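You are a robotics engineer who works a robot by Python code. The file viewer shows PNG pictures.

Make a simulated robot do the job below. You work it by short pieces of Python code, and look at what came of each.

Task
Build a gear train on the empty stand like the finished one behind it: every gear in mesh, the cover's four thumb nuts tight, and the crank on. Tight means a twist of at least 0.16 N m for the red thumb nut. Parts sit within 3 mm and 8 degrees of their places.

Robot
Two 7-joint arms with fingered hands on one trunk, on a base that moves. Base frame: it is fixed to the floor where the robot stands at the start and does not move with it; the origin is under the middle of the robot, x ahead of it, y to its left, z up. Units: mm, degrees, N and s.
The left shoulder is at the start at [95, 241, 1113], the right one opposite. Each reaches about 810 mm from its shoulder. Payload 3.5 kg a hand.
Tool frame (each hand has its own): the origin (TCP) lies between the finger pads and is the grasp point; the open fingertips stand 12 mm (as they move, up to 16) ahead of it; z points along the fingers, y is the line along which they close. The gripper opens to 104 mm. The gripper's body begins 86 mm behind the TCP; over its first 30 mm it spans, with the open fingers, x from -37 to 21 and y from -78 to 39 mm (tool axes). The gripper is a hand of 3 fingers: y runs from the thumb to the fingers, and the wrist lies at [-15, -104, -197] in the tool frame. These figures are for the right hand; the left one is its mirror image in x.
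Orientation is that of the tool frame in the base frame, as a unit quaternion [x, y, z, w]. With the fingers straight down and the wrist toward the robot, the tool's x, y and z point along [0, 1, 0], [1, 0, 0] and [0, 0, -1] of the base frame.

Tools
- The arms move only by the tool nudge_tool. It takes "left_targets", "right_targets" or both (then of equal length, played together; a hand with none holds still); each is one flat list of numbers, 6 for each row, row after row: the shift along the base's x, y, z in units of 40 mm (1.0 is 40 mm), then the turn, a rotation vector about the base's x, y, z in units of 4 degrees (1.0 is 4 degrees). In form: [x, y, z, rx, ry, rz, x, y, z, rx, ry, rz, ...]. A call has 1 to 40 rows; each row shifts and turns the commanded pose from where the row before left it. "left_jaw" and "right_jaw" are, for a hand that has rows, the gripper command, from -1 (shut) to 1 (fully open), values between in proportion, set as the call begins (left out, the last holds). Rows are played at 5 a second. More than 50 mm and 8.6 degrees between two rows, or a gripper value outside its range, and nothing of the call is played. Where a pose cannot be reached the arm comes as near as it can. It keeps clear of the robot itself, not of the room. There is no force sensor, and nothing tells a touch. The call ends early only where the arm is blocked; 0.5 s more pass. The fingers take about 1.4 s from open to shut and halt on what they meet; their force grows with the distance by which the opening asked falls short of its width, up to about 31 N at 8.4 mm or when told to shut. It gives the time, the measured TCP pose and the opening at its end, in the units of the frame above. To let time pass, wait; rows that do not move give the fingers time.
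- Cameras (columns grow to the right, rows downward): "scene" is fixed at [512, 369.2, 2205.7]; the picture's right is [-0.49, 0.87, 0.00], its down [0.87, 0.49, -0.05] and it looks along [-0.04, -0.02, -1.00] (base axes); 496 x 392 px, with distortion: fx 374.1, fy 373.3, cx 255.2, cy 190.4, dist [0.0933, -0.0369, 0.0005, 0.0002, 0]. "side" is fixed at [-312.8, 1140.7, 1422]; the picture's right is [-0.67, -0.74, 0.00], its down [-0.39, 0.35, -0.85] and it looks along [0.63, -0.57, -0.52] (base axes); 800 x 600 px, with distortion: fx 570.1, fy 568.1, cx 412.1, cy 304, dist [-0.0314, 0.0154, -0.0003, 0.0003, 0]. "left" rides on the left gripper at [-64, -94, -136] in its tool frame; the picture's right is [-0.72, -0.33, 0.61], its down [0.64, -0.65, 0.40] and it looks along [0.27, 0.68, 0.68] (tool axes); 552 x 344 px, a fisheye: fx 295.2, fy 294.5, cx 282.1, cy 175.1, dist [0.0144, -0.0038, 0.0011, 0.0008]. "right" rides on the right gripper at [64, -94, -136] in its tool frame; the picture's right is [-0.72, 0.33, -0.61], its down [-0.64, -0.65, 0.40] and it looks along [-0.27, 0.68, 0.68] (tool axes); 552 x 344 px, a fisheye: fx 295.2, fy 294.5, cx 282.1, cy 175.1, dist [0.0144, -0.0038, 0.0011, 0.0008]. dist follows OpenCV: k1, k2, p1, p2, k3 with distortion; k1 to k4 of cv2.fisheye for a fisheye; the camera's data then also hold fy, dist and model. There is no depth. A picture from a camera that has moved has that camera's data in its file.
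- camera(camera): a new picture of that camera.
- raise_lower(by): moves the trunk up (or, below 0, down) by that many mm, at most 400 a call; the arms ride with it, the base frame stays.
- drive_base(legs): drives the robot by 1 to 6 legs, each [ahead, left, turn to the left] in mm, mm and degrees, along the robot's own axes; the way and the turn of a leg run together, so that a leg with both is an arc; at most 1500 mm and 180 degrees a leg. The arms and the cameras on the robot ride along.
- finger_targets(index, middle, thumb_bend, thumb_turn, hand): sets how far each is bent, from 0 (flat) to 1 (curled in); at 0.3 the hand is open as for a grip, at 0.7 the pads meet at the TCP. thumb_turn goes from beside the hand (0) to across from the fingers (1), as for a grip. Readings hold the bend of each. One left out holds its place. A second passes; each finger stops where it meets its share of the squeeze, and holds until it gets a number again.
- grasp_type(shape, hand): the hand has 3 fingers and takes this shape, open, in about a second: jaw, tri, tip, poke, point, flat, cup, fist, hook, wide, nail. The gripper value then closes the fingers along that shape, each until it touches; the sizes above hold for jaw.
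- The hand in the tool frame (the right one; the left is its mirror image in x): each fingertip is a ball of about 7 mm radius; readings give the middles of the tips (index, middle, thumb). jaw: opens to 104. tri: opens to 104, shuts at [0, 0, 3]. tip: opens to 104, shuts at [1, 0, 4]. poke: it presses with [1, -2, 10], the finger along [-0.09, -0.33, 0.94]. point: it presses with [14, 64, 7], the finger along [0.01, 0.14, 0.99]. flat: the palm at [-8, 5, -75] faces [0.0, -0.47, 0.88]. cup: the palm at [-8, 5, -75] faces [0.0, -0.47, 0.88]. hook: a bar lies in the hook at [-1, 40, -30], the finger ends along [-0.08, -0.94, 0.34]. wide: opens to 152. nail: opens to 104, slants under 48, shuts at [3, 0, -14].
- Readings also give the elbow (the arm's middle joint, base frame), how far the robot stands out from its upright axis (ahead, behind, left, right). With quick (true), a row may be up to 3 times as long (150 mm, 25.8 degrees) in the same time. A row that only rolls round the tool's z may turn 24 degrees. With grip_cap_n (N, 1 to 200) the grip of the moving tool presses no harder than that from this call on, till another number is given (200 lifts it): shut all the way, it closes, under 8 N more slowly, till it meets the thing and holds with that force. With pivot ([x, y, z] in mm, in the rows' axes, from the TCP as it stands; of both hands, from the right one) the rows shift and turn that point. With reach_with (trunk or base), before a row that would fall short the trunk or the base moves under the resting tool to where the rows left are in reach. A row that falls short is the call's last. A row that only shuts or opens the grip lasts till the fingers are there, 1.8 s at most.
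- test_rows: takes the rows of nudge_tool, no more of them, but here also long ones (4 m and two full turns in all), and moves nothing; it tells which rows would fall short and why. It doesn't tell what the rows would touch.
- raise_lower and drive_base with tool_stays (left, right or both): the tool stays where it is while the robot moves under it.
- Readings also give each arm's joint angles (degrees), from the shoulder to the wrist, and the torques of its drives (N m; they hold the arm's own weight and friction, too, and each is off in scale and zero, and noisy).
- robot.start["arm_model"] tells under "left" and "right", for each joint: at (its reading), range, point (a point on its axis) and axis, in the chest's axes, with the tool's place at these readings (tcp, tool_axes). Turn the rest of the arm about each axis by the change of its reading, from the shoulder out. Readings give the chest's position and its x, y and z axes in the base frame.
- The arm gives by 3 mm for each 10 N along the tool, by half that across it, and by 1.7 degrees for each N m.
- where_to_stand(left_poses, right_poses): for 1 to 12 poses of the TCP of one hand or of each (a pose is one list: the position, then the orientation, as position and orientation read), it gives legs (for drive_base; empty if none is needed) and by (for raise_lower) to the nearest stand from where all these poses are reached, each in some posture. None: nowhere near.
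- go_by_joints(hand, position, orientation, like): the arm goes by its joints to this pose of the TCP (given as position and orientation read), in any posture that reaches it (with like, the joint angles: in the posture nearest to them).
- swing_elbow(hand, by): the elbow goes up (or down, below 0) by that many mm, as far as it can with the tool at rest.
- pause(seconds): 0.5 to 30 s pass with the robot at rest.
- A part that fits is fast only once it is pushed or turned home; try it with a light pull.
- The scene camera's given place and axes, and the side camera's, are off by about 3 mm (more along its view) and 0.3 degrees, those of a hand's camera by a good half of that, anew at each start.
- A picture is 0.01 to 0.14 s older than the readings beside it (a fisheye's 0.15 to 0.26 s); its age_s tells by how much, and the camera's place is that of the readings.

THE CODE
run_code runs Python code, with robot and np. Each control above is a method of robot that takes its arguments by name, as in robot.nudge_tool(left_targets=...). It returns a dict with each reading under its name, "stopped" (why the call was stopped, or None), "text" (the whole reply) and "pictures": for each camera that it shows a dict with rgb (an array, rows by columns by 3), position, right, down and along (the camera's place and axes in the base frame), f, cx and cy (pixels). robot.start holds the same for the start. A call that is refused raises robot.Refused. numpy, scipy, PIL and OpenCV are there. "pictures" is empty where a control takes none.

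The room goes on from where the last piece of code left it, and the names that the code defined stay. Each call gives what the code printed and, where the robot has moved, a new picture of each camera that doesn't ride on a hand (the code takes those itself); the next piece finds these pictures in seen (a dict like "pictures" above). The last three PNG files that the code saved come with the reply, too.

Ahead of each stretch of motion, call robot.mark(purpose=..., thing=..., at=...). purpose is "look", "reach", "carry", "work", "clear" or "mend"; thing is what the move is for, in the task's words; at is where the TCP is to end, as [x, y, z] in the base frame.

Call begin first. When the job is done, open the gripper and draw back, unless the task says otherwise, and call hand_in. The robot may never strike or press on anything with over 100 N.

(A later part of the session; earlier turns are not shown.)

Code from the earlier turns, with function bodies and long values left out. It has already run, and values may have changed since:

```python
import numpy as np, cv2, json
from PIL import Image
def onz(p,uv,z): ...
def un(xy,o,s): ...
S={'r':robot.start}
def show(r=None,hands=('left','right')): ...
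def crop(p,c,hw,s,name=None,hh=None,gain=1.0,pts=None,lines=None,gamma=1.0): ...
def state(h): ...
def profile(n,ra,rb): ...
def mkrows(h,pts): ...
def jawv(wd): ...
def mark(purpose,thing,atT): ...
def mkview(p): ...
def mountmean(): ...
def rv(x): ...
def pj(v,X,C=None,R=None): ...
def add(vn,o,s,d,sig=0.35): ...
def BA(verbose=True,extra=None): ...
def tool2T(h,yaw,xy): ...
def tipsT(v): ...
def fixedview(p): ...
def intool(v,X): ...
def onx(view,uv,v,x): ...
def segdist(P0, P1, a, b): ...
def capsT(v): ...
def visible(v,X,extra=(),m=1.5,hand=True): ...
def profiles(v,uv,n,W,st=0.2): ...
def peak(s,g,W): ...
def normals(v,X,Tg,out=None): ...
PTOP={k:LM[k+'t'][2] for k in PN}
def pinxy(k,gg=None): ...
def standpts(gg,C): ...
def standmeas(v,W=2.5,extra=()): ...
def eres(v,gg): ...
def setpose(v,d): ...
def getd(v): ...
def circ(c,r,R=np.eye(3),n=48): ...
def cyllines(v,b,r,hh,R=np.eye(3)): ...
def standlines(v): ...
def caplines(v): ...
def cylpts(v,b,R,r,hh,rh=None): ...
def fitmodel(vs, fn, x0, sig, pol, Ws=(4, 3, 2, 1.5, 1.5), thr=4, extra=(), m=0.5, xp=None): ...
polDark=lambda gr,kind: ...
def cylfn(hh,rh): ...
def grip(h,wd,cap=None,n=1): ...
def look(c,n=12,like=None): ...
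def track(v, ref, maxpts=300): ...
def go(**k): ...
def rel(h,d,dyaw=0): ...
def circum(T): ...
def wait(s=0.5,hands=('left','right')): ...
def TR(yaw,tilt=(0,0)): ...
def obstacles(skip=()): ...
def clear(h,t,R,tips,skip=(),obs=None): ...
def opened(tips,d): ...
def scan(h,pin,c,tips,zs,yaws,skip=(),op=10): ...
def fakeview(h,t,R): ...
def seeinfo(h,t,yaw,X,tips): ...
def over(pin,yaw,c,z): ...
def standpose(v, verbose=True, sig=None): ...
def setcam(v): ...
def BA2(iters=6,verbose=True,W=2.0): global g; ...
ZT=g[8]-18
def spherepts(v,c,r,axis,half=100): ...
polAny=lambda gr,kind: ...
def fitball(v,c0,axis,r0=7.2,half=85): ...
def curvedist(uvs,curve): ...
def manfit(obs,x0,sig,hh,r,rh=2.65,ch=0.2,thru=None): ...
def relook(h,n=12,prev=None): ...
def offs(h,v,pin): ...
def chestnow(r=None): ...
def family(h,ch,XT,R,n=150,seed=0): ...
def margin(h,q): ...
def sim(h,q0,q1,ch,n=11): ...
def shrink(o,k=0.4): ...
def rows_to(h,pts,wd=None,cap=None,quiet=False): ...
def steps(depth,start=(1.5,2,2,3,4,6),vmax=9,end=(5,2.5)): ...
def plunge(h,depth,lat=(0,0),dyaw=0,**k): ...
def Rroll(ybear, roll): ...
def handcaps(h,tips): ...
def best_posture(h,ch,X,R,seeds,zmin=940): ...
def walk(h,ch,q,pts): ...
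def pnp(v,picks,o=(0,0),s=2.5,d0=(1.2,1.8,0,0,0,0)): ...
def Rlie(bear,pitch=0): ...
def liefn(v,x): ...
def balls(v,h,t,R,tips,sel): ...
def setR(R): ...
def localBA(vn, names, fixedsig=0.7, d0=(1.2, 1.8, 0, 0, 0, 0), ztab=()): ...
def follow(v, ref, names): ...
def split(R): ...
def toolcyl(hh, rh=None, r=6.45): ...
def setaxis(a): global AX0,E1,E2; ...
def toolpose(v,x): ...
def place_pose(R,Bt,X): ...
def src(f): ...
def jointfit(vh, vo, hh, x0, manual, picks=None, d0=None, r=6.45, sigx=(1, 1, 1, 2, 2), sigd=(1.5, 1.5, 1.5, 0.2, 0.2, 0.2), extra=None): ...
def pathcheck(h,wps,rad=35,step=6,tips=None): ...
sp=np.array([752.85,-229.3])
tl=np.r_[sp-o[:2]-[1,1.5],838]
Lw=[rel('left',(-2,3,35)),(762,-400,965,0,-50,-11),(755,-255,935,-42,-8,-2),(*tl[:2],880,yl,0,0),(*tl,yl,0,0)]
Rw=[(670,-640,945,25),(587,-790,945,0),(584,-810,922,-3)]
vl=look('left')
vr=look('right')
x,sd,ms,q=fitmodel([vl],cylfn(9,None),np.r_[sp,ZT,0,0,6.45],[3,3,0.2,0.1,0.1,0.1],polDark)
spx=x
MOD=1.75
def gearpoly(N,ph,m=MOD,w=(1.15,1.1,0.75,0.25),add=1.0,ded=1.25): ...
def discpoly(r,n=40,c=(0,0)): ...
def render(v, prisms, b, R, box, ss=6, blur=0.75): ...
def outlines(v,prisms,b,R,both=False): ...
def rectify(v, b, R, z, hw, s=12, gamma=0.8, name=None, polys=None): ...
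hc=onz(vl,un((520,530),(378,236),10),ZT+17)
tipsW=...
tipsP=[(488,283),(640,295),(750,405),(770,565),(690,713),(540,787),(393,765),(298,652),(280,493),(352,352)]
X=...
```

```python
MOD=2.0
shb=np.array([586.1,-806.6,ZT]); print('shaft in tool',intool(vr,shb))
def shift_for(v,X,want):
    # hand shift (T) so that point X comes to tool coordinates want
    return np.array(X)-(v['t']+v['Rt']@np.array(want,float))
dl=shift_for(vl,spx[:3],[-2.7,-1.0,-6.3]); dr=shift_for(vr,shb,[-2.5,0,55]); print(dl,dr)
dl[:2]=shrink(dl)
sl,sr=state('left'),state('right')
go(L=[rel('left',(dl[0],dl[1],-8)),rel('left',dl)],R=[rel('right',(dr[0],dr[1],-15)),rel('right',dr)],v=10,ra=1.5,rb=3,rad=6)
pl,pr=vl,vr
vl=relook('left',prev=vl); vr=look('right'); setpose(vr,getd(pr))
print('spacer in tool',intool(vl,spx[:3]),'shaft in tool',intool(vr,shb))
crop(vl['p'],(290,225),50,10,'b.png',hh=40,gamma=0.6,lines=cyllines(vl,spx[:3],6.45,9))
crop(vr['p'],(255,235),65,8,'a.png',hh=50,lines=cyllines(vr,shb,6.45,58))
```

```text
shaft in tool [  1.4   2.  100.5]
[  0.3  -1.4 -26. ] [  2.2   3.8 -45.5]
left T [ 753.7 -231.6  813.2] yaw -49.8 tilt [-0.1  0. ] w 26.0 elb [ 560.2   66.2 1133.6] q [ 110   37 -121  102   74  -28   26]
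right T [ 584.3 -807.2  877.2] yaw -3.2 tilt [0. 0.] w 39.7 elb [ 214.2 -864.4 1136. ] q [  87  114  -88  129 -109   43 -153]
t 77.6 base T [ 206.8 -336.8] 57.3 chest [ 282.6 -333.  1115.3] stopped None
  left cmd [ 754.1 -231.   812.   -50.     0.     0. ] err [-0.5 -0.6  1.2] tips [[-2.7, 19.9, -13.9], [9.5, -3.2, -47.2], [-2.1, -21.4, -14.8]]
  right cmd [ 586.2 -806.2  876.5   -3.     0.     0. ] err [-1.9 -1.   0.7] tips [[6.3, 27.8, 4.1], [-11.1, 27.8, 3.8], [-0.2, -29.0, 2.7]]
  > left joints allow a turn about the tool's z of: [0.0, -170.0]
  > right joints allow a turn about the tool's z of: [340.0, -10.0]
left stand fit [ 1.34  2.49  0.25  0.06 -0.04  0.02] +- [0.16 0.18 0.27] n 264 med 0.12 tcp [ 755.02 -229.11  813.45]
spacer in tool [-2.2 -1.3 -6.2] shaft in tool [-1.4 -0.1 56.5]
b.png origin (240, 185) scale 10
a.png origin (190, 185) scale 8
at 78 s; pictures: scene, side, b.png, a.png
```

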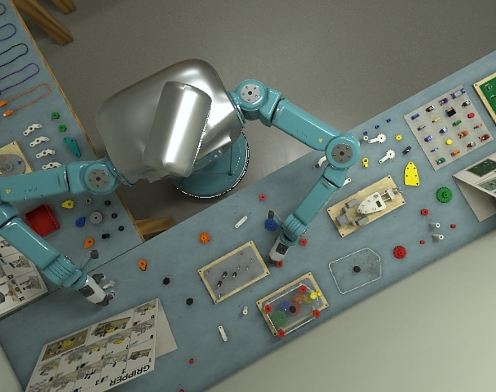

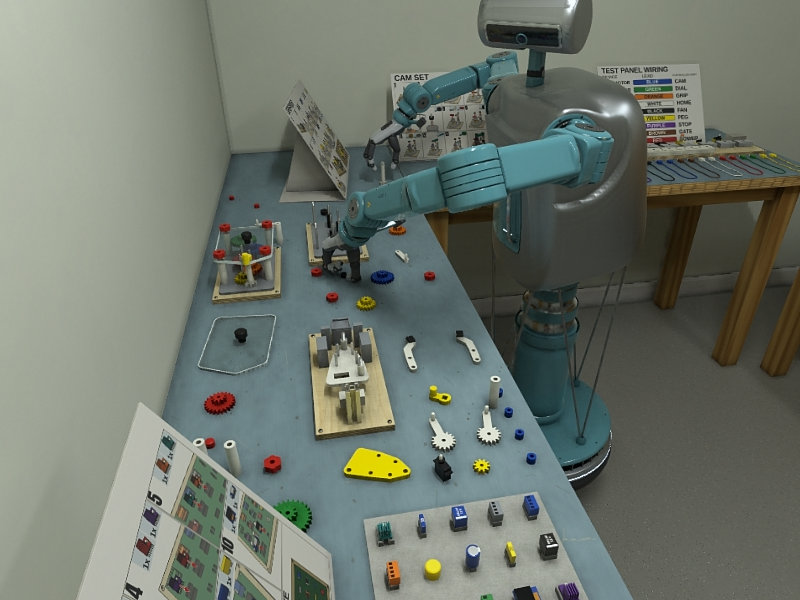

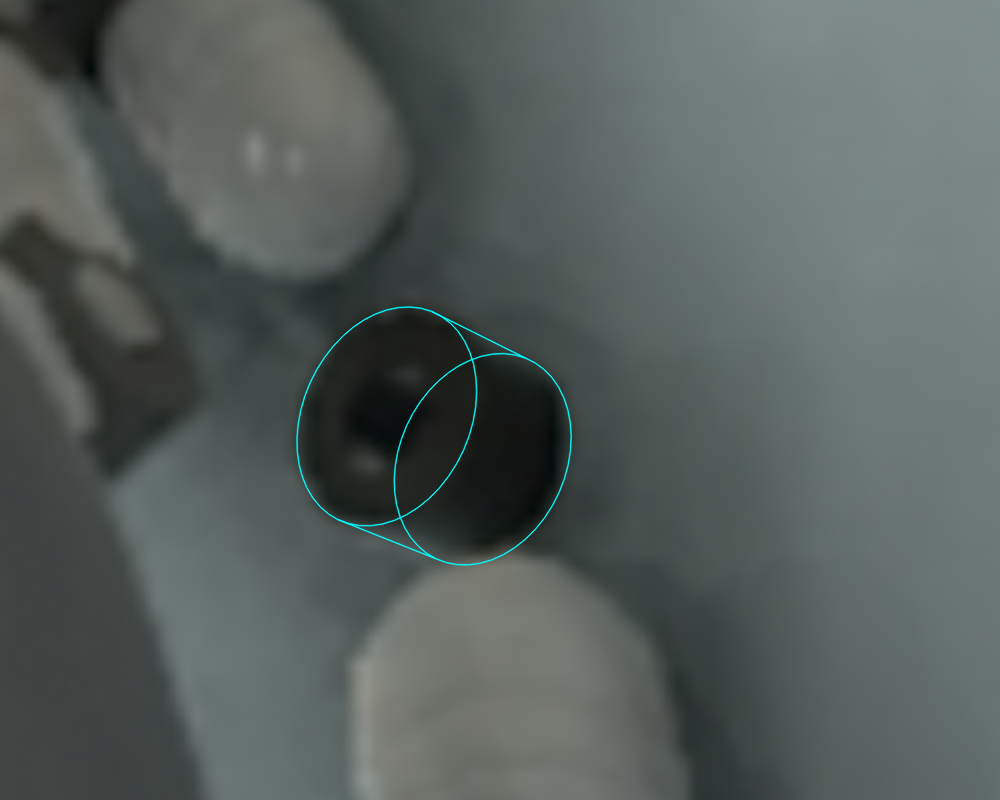

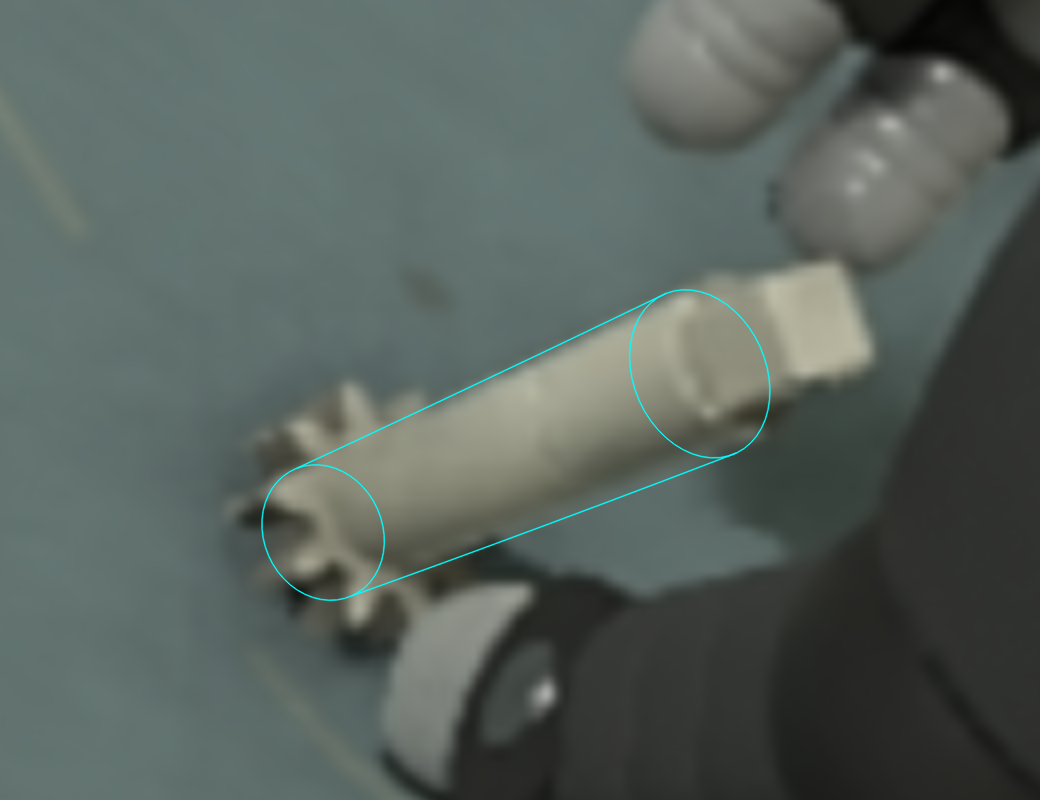

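```python
polLight=lambda gr,kind:-gr.mean(2)
def tubefn(v,x):
    X,T,O,ok,kind=cylpts(v,x[:3]+[0,0,20],rv([x[3],x[4],0]),x[5],36,None); return X,T,O,ok&(kind==2),kind
for v in (pr,vr):
    x,sd,ms,q=fitmodel([v],tubefn,np.r_[shb,0,0,5.5],[3,3,0.01,0.01,0.01,1],polLight); print(x,sd,q,intool(v,x[:3]))
X=onz(vr,np.array([un(p,(190,185),8) for p in [(762,279),(838,260),(874,357),(790,380)]]),ZT+69.5); print(X.mean(0),intool(vr,X.mean(0)),X-X.mean(0))
def sq(s,ph): a=np.radians(ph+45+90*np.arange(4)); return np.c_[np.cos(a),np.sin(a)]*s/np.sqrt(2)
rectify(vr,np.r_[X.mean(0)[:2],ZT],np.eye(3),8,16,s=20,name='a.png',polys=[gearpoly(10,0)])
rectify(pr,shb,np.eye(3),8,16,s=20,name='b.png',polys=[gearpoly(10,0)])
```

```text
[ 587.2 -805.7  819.7   -0.     0.     4.5] [2.4 1.7 0.  0.  0.  0.1] (70, 0.11) [  2.4   3.  100.5]
[ 587.2 -805.7  819.7   -0.     0.     4.6] [2.4 1.8 0.  0.  0.  0.1] (70, 0.12) [-0.5  0.9 56.5]
[ 587.8 -807.6  889.2] [ -2.4   1.6 -13. ] [[-0.1  5.2  0. ]
 [ 5.4 -0.1  0. ]
 [ 0.3 -5.6  0. ]
 [-5.7  0.4  0. ]]
at 78 s; pictures: a.png, b.png
```

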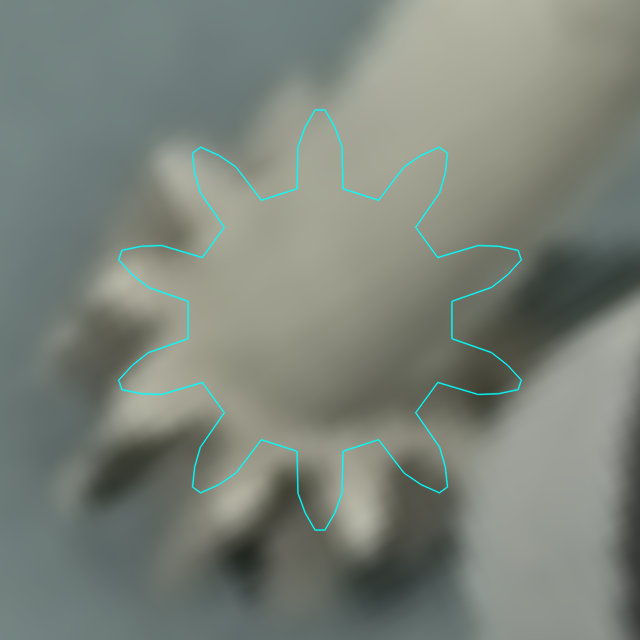

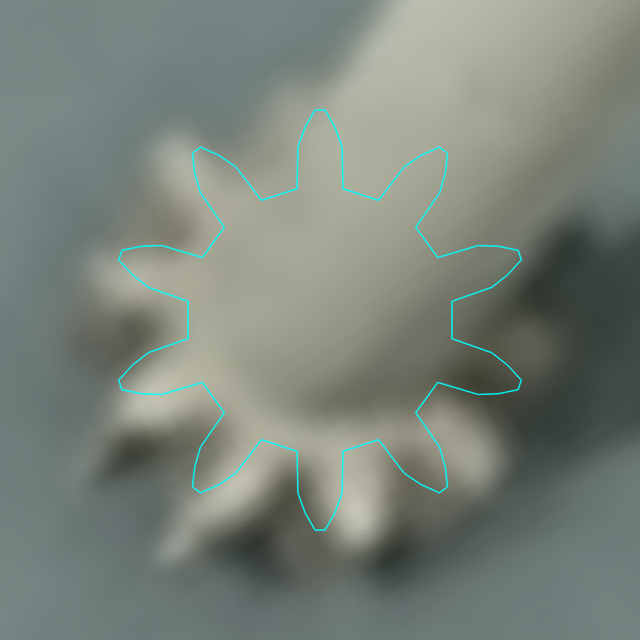

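```python
gearpoly.__defaults__=(2.0,(1.2,1.2,0.8,0.25),1.0,1.25)
mark('reach','short spacer and input shaft',state('left'))
r=robot.nudge_tool(left_targets=[0.]*12,right_targets=[0.]*12,left_jaw=-1,right_jaw=-1,grip_cap_n=6); S['r']=r; show(r); print(r['left_fingertips'],r['right_fingertips'])
pr2=vr; vl=relook('left',prev=vl); vr=look('right'); setpose(vr,getd(pr))
crop(vl['p'],(290,225),50,10,'b.png',hh=40,gamma=0.6,lines=cyllines(vl,spx[:3],6.45,9))
crop(vr['p'],(255,235),65,8,'a.png',hh=50,lines=cyllines(vr,np.r_[587.2,-807,ZT],5.5,60))
```

```text
left T [ 753.8 -231.6  813.2] yaw -49.8 tilt [-0.1  0. ] w 9.1 elb [ 560.2   66.2 1133.6] q [ 110   37 -121  102   74  -28   26]
right T [ 584.4 -807.   877.2] yaw -3.2 tilt [0. 0.] w 2.1 elb [ 214.2 -864.4 1136. ] q [  87  114  -88  129 -109   43 -153]
t 79.7 base T [ 206.9 -336.8] 57.3 chest [ 282.5 -332.9 1115.3] stopped None
[[-3.1, 10.8, -13.8], [9.0, -3.3, -55.9], [-3.2, -13.9, -14.7]] [[5.9, 8.0, 3.9], [-11.0, 7.1, 6.0], [1.5, -10.7, 2.7]]
left stand fit [1.41 2.6  0.12 0.02 0.01 0.03] +- [0.16 0.18 0.26] n 268 med 0.12 tcp [ 755.23 -229.04  813.32]
b.png origin (240, 185) scale 10
a.png origin (190, 185) scale 8
at 80 s; pictures: scene, side, b.png, a.png
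```

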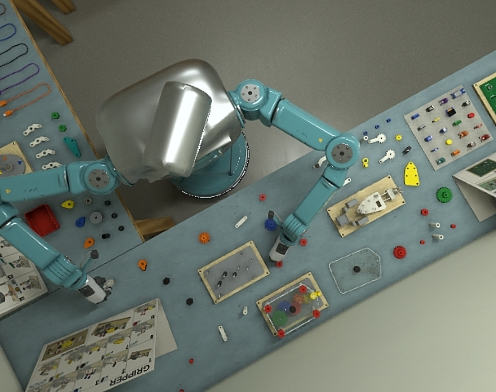

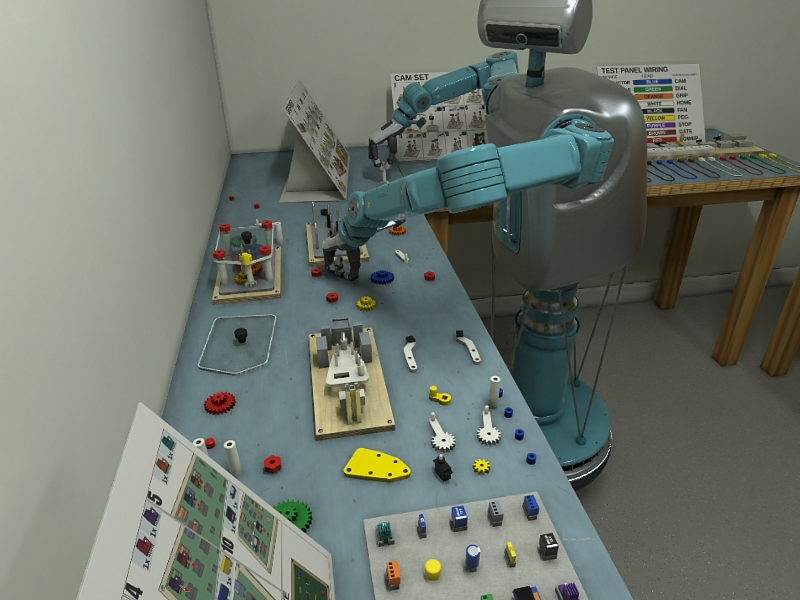

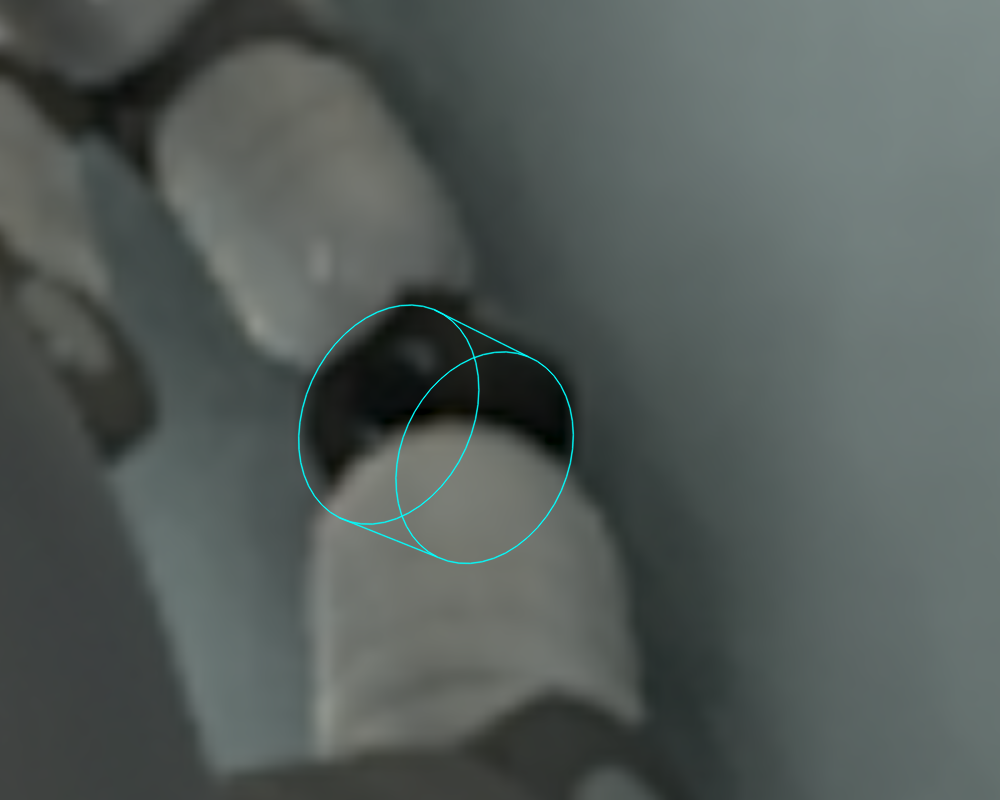

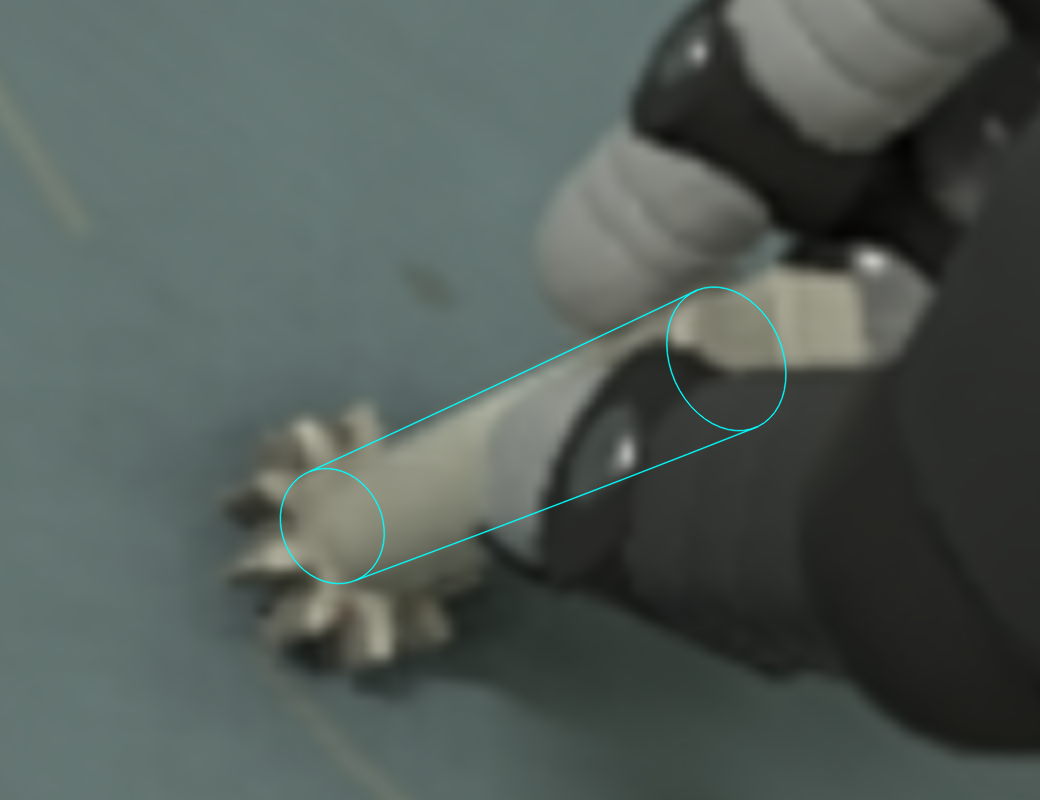

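```python
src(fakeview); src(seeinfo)
Bsp=intool(vl,spx[:3]); print(Bsp)
tipsL=S['r']['left_fingertips']
scan('left','p2',[-3,-1.2],tipsL,[896,886,882,879],[-25,-15,-5,3,10,20],op=12)
for t,yaw in [((738,-560,950),36),((738,-540,970),40),((760,-540,970),40),((780,-530,960),40),((790,-520,970),30),((800,-520,950),40)]:
    v=fakeview('right',np.array(t,float),TR(yaw)); print(t,yaw,np.round(v['C']),[np.round(pj(v,np.r_[pinxy(k),PTOP[k]])[0]).tolist() for k in ('p2','p1','p0')],np.round(np.linalg.norm(v['C']-np.r_[pinxy('p2'),896])))
```

```text
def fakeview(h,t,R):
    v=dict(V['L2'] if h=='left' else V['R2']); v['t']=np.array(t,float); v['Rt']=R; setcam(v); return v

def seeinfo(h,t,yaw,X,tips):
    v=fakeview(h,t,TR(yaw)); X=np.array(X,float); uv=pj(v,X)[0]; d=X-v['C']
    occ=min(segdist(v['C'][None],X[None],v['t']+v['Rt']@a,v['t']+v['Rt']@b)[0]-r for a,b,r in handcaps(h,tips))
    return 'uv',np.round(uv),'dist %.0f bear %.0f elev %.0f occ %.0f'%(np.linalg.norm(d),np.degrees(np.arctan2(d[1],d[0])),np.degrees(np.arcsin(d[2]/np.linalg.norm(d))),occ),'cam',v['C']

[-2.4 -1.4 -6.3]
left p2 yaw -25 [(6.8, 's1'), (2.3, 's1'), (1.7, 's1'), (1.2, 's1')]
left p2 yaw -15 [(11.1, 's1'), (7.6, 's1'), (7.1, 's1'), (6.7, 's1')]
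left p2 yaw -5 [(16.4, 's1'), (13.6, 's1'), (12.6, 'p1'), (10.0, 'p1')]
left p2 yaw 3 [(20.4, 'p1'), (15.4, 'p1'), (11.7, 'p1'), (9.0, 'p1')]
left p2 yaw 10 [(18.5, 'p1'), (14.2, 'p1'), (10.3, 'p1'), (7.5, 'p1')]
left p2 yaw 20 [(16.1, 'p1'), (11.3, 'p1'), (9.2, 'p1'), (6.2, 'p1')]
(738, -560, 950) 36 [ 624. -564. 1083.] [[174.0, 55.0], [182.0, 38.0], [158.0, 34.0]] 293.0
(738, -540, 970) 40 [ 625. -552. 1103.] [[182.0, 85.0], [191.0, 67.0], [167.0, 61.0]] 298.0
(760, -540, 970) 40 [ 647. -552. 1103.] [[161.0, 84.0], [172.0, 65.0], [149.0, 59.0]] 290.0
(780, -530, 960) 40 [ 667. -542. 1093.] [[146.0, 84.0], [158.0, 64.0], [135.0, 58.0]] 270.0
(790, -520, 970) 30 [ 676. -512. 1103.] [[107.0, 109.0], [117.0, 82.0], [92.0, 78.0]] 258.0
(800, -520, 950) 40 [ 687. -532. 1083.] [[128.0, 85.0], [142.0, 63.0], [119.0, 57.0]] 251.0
at 80 s; pictures: none, as the robot has not moved
```

```python
def go2(first,**k):
    # like go, with slow first rows straight up
    pass
o=TR(3)@np.r_[Bsp[:2],0]; tl=np.r_[pinxy('p2')-o[:2]-[1,1.5],895.7+7-6.3]
mark('carry','short spacer',np.r_[tl[:2],880])
go(L=[rel('left',(0,0,22))],R=[rel('right',(0,0,22))],v=8,ra=1,rb=0.5,quiet=True)
vl0=vl; vl=look('left')
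crop(vl['p'],(290,225),50,10,'b.png',hh=40,gamma=0.6,lines=cyllines(vl,vl['t']+vl['Rt']@Bsp,6.45,9))
vr=look('right'); crop(vr['p'],(255,235),65,8,'a.png',hh=50)
print(S['r']['left_fingertips'],S['r']['right_fingertips'])
```

```text
> left joints allow a turn about the tool's z of: [0.0, 0.0]
  > right joints allow a turn about the tool's z of: [90.0, 0.0]
b.png origin (240, 185) scale 10
a.png origin (190, 185) scale 8
[[-3.4, 10.1, -13.7], [9.2, -2.2, -58.4], [-3.2, -13.9, -14.7]] [[6.4, 6.9, 3.7], [-11.5, 6.9, 5.2], [1.5, -10.7, 2.7]]
at 81 s; pictures: scene, side, b.png, a.png
```

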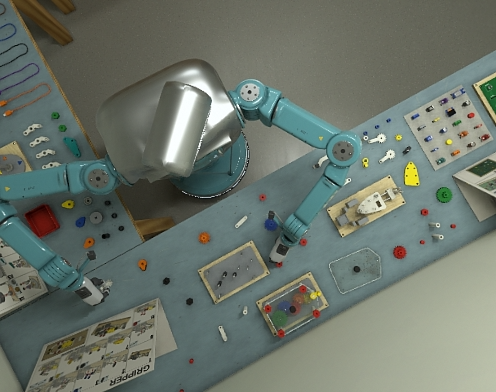

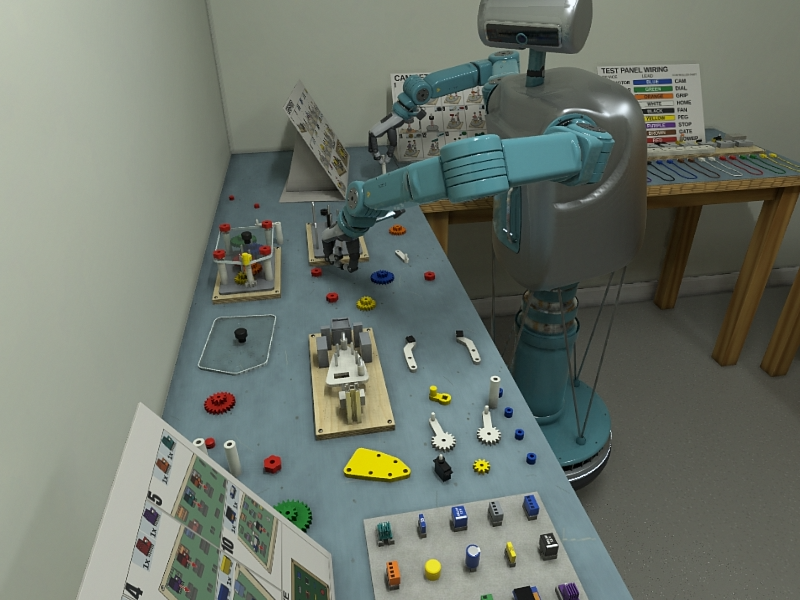

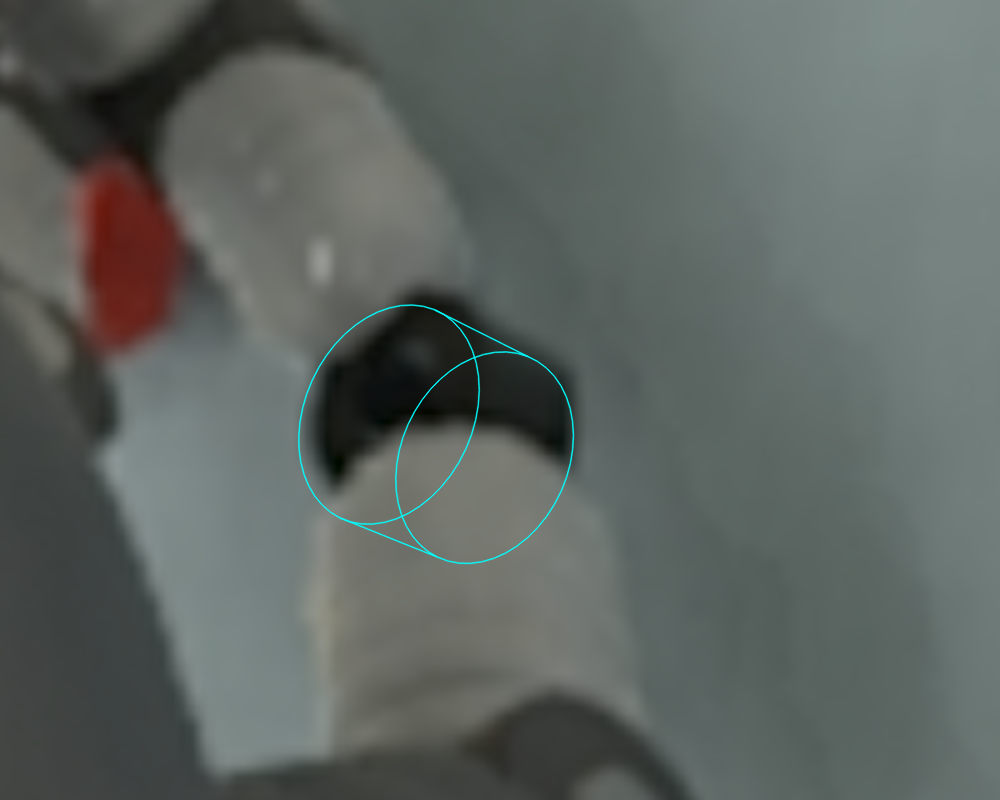

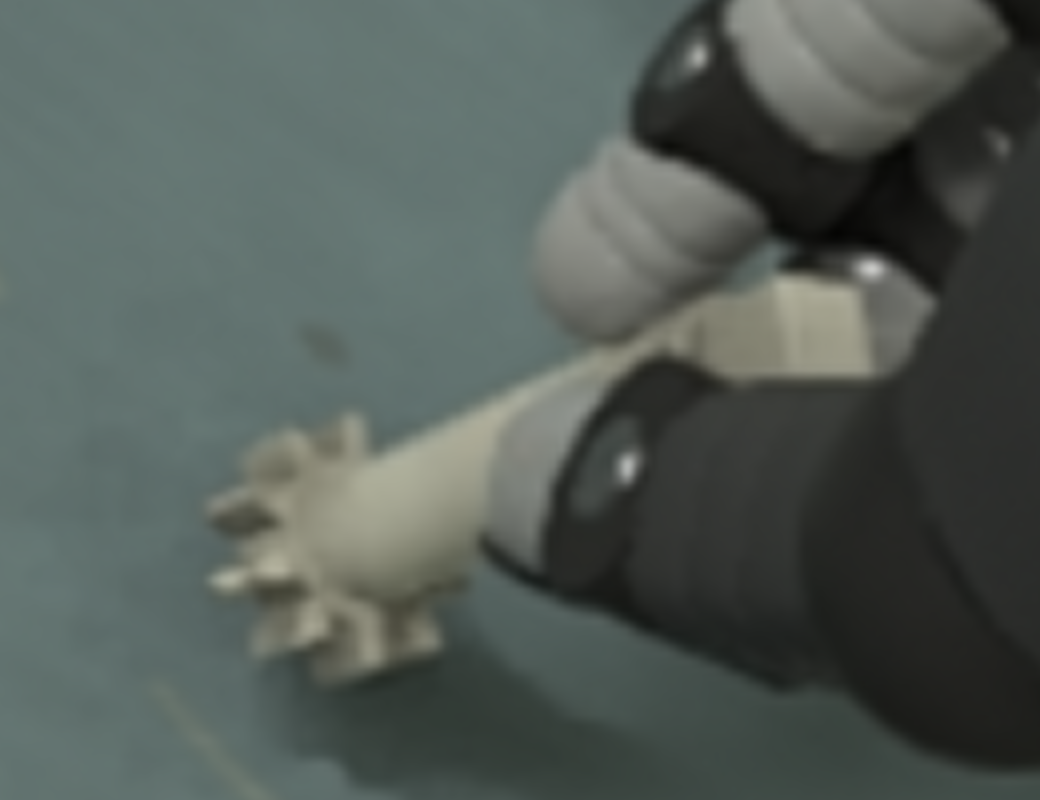

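```python
Lw=[(754,-236,915,-45),(*(tl[:2]+[0,8]),925,0),(*tl[:2],912,3),(*tl,3)]
Rw=[(590,-795,945,0),(655,-660,962,22),(750,-570,960,36)]
pathcheck('left',Lw,step=5); 
go(L=Lw,R=Rw,v=32,w=7,ra=2,rb=3.5)
vl=look('left'); setpose(vl,np.array([1.3,2.2,0,0,0,0])); standpose(vl,sig=np.array([2.5]*3+[0.25]*3))
vr=look('right'); setpose(vr,np.array([2,2,-1,0,0,0])); vr['occ']=[(vr['t'],vr['t']-[0,0,57],13)]; standpose(vr,sig=np.array([2.5]*3+[0.25]*3))
b=vl['t']+vl['Rt']@Bsp; print(b,pinxy('p2')-b[:2])
crop(vl['p'],(290,225),70,8,'b.png',hh=60,gamma=0.6,lines=cyllines(vl,b,6.45,9)+standlines(vl))
crop(vr['p'],(276,172),276,2.5,'a.png',hh=172,lines=standlines(vr),gamma=0.8)
crop(vr['p'],pj(vr,b)[0],30,16,'c.png',gamma=0.6,lines=cyllines(vr,b,6.45,9)+standlines(vr))
```

```text
left [ 754. -231.  834.  -50.    0.    0.] q [ 114   37 -121  103   79  -29   24] e 0.0 elbow [ 557.   69. 1149.] (55.6, 'p0')
left [ 753. -259.  915.  -37.    0.    0.] q [ 124   34 -118  108   75  -41   47] e 0.0 elbow [ 555.   52. 1199.] (68.0, 'p0')
left [ 751. -317.  921.  -17.    0.    0.] q [ 124   19 -115  106   67  -57   81] e 0.0 elbow [ 580.  -19. 1211.] (39.8, 'p1')
left [ 749. -374.  913.    2.    0.    0.] q [ 122    3 -113   95   70  -71  101] e 0.0 elbow [ 591. -106. 1205.] (24.8, 'p2')
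left [ 749. -376.  896.    3.    0.    0.] q [ 121    2 -114   94   69  -70  103] e 0.0 elbow [ 593. -111. 1196.] (9.9, 'p2')
worst (9.9, 'p2', array([ 749., -376.,  896.,    3.,    0.,    0.]))
left T [ 749.8 -376.   895.4] yaw 3.0 tilt [ 0.  -0.1] w 8.7 elb [ 594.  -109.6 1196.4] q [ 120    2 -114   94   68  -71  103]
right T [ 748.2 -570.7  961. ] yaw 35.7 tilt [ 0.1 -0.2] w 0.4 elb [ 470.7 -825.8 1104. ] q [  96   62  -74  110  -97   65 -167]
t 83.9 base T [ 206.8 -336.8] 57.3 chest [ 283.6 -333.2 1118.8] stopped None
  left cmd [ 749.3 -375.7  896.4    3.     0.     0. ] err [ 0.6 -0.3 -1. ] tips [[-3.4, 10.1, -13.7], [9.2, -2.2, -58.4], [-3.2, -13.9, -14.7]]
  right cmd [ 750. -570.  960.   36.    0.    0.] err [-1.8 -0.7  1. ] tips [[6.4, 6.9, 3.7], [-11.2, 6.8, 4.9], [0.1, -10.9, 3.2]]
  > left joints allow a turn about the tool's z of: [140.0, -70.0]
  > right joints allow a turn about the tool's z of: [350.0, 0.0]
left stand fit [ 1.78  2.52  1.15  0.    0.2  -0.08] +- [0.08 0.06 0.14] n 375 med 0.11 tcp [ 751.63 -373.48  896.55]
right stand fit [ 2.94  2.86 -1.37  0.06  0.04  0.21] +- [0.2  0.18 0.53] n 436 med 0.13 tcp [ 751.16 -567.83  959.63]
[ 750.4 -376.   902.9] [-1.4 -0.8]
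b.png origin (220, 165) scale 8
a.png origin (0, 0) scale 2.5
c.png origin (130, 20) scale 16
at 84 s; pictures: scene, side, b.png, a.png, c.png
```

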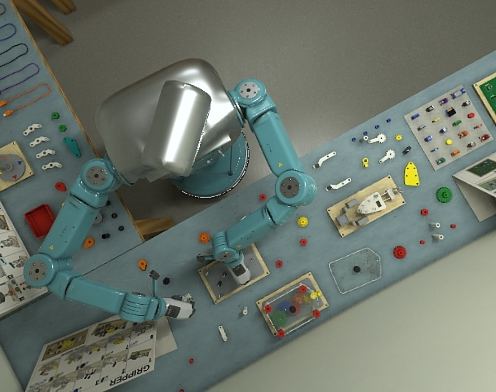

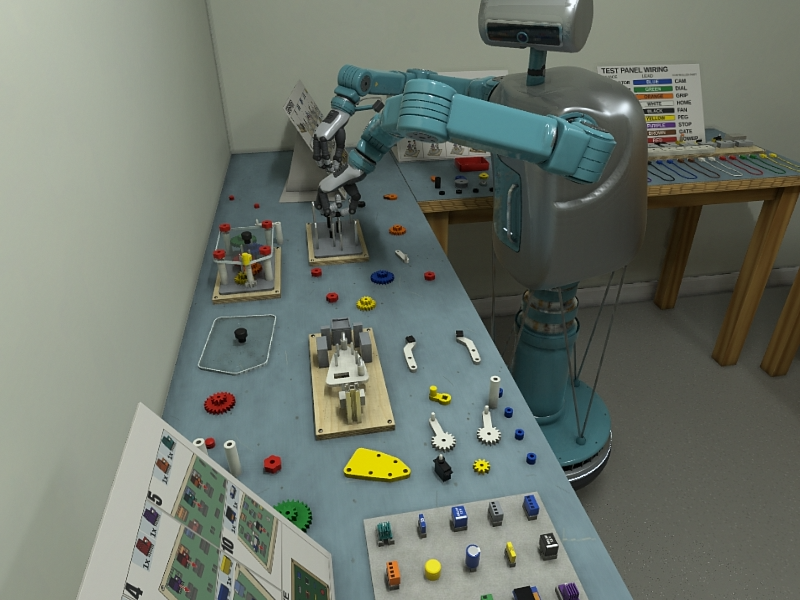

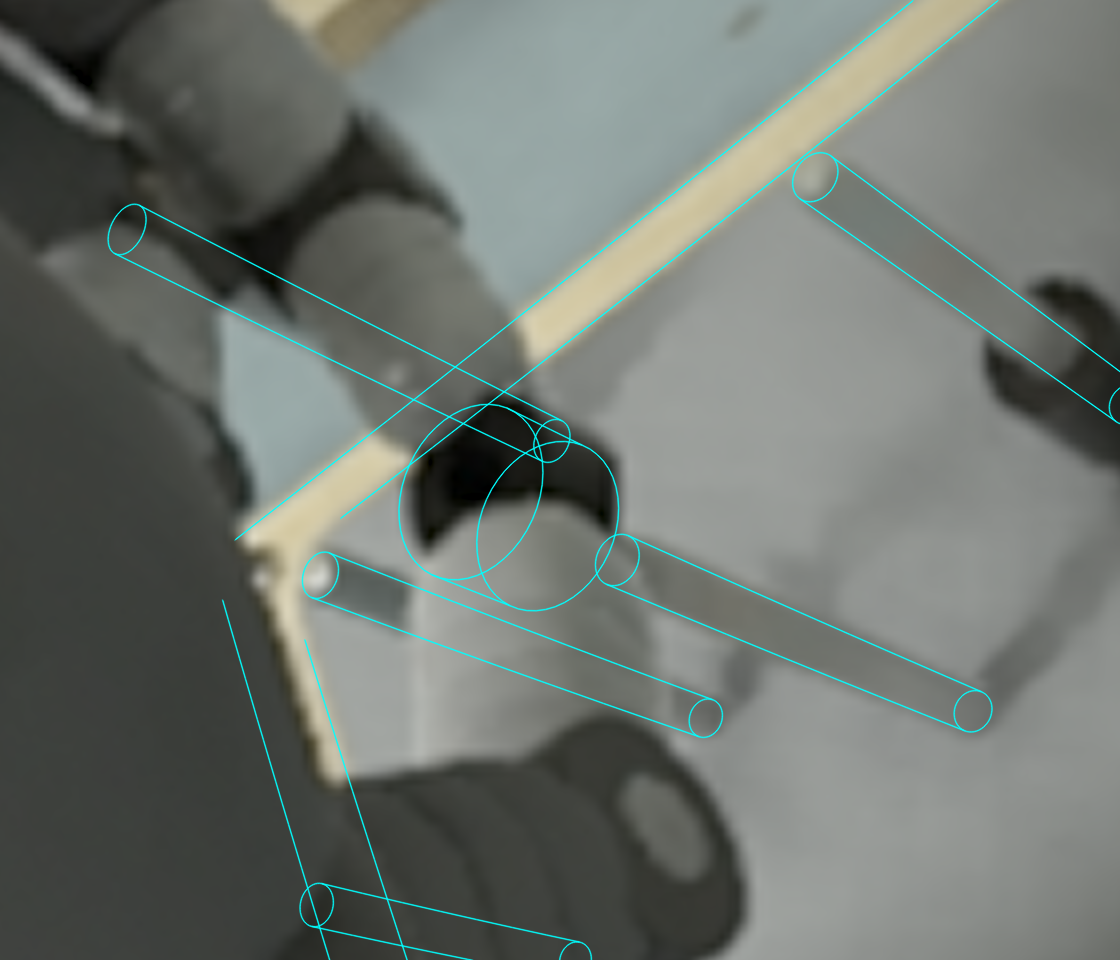

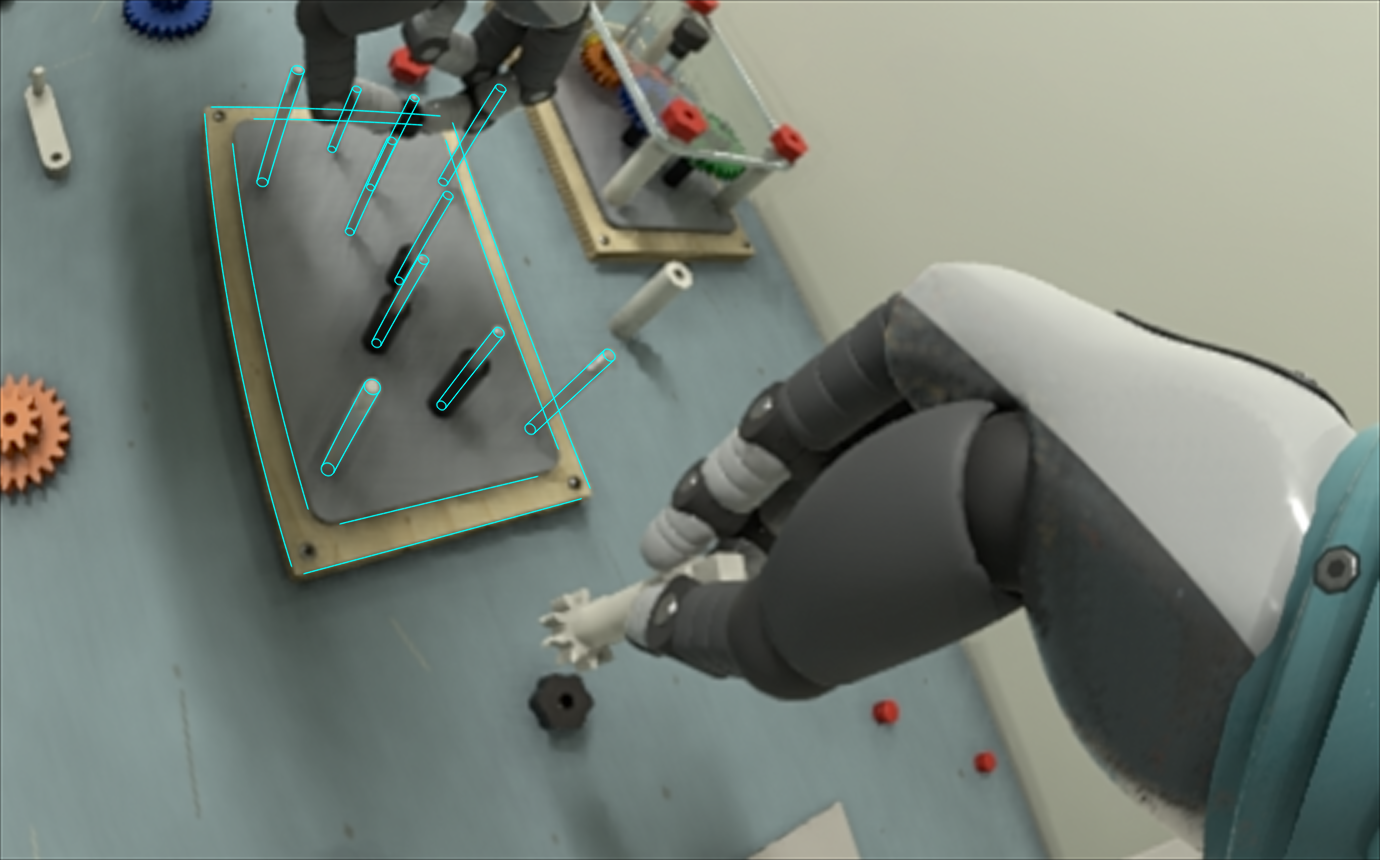

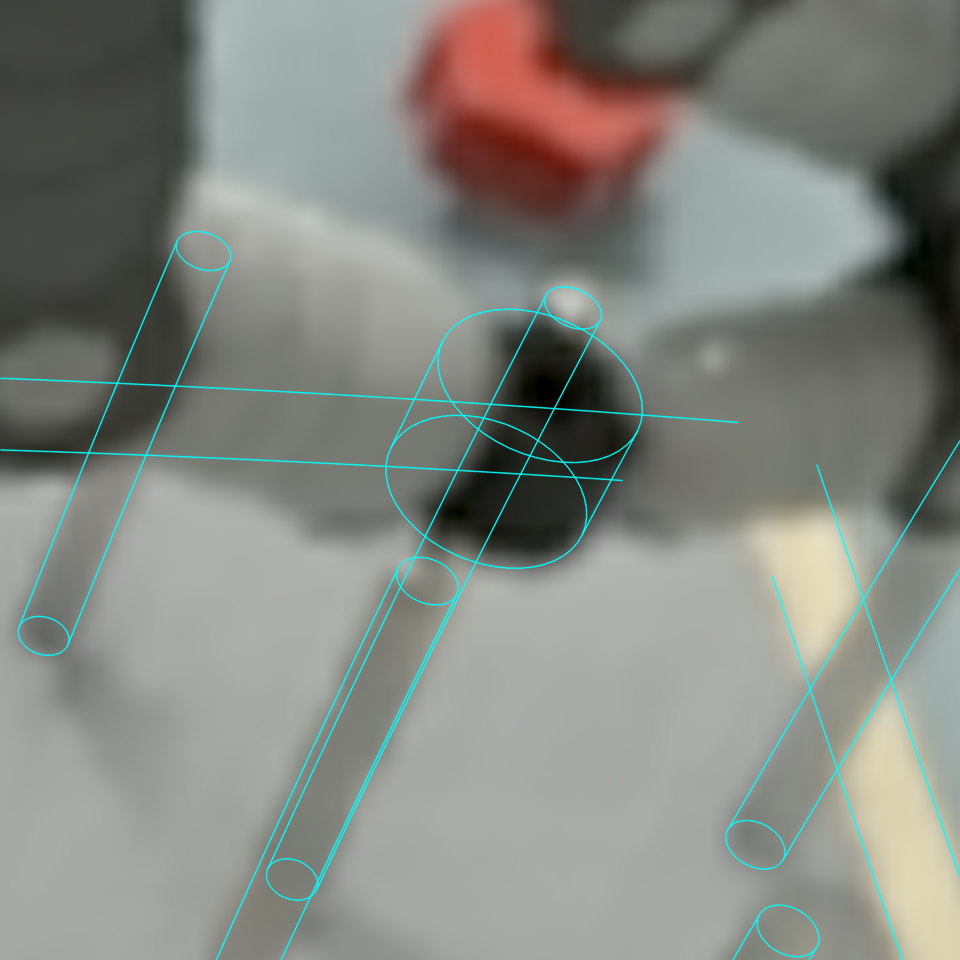

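```python
vl2=look('left',30,like=vl); vr2=look('right',30,like=vr)
crop(vl2['p'],(284,226),22,22,'b.png',gamma=0.45)
crop(vr2['p'],(162,48),18,26,'c.png',gamma=0.45)
```

```text
b.png origin (262, 204) scale 22
c.png origin (144, 30) scale 26
at 84 s; pictures: b.png, c.png
```

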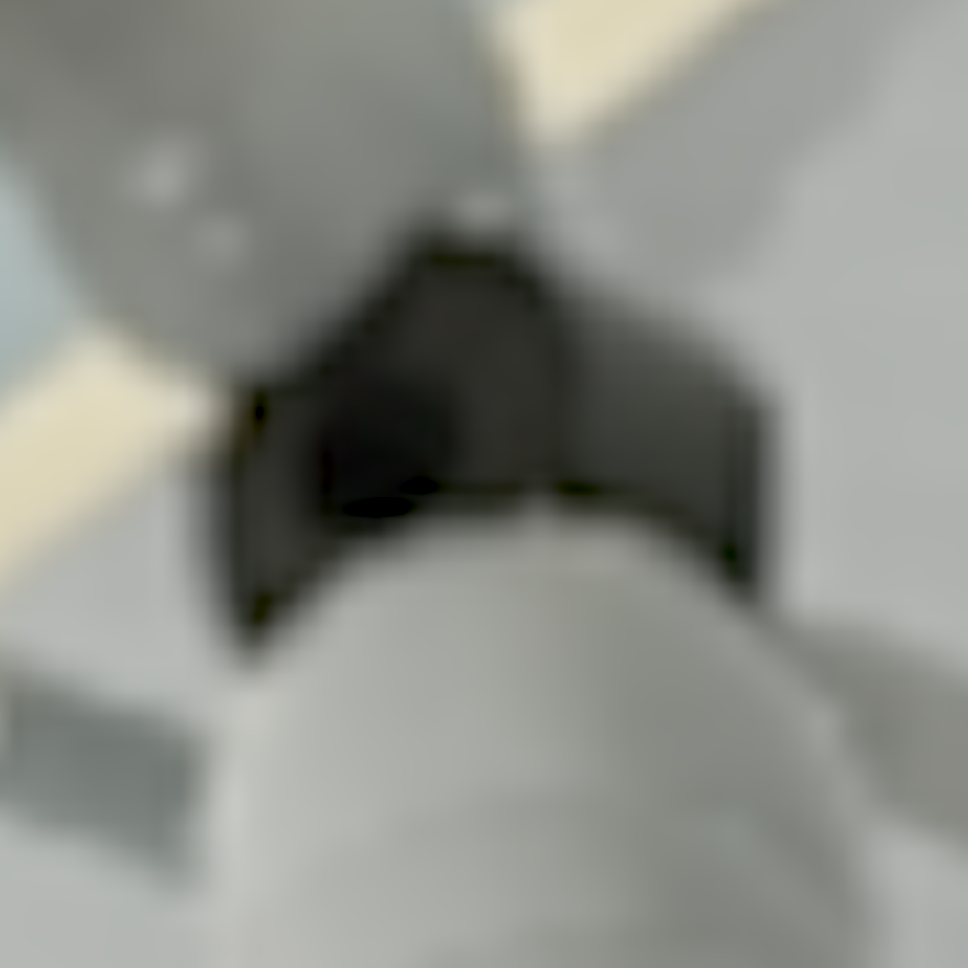

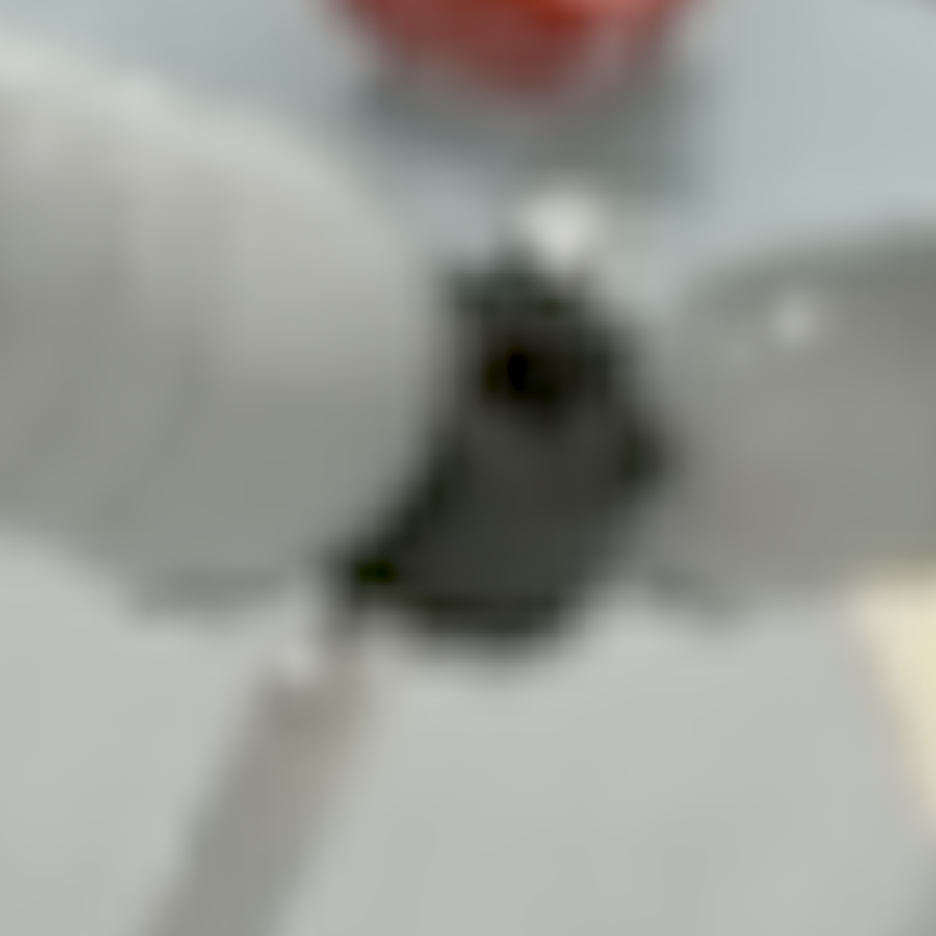

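```python
obs=[(vl,(262,204),22,'c',[(385,455)]),(vl,(262,204),22,'top',[(203,470),(212,570),(238,648),(565,330),(572,420)]),(vl,(262,204),22,'side',[(600,295),(680,330)]),(vl,(262,204),22,'bot',[(778,420),(781,520),(774,590),(742,372)]),
(vr,(144,30),26,'c',[(540,372)]),(vr,(144,30),26,'bot',[(400,632),(500,663),(570,642)]),(vr,(144,30),26,'side',[(627,555)])]
x=manfit(obs,np.r_[b,0,0],[1.5,1.5,0.7,8,8],9,6.45); R=rv([x[3],x[4],0]); print(pinxy('p2')-x[:2],x[2]-PTOP['p2'],intool(vl,x[:3]))
crop(vl2['p'],(284,226),22,22,'b.png',gamma=0.45,lines=cyllines(vl,x[:3],6.45,9,R))
crop(vr2['p'],(162,48),18,26,'c.png',gamma=0.45,lines=cyllines(vr,x[:3],6.45,9,R)+standlines(vr))
```

```text
fit [ 750.31 -377.11  903.25   -1.49    3.27] +- [0.42 0.29 0.43 1.47 2.71] res [-0.3  0.1 -0.2  0.3 -0.1 -0.   0.   0.4  0.  -0.4  0.1 -0.1 -0.2 -0.3  0.2  0.5  0.2 -0.   0.1]
[-1.3  0.4] 7.5916582087791085 [-3.6 -1.5 -6.7]
b.png origin (262, 204) scale 22
c.png origin (144, 30) scale 26
at 84 s; pictures: b.png, c.png
```

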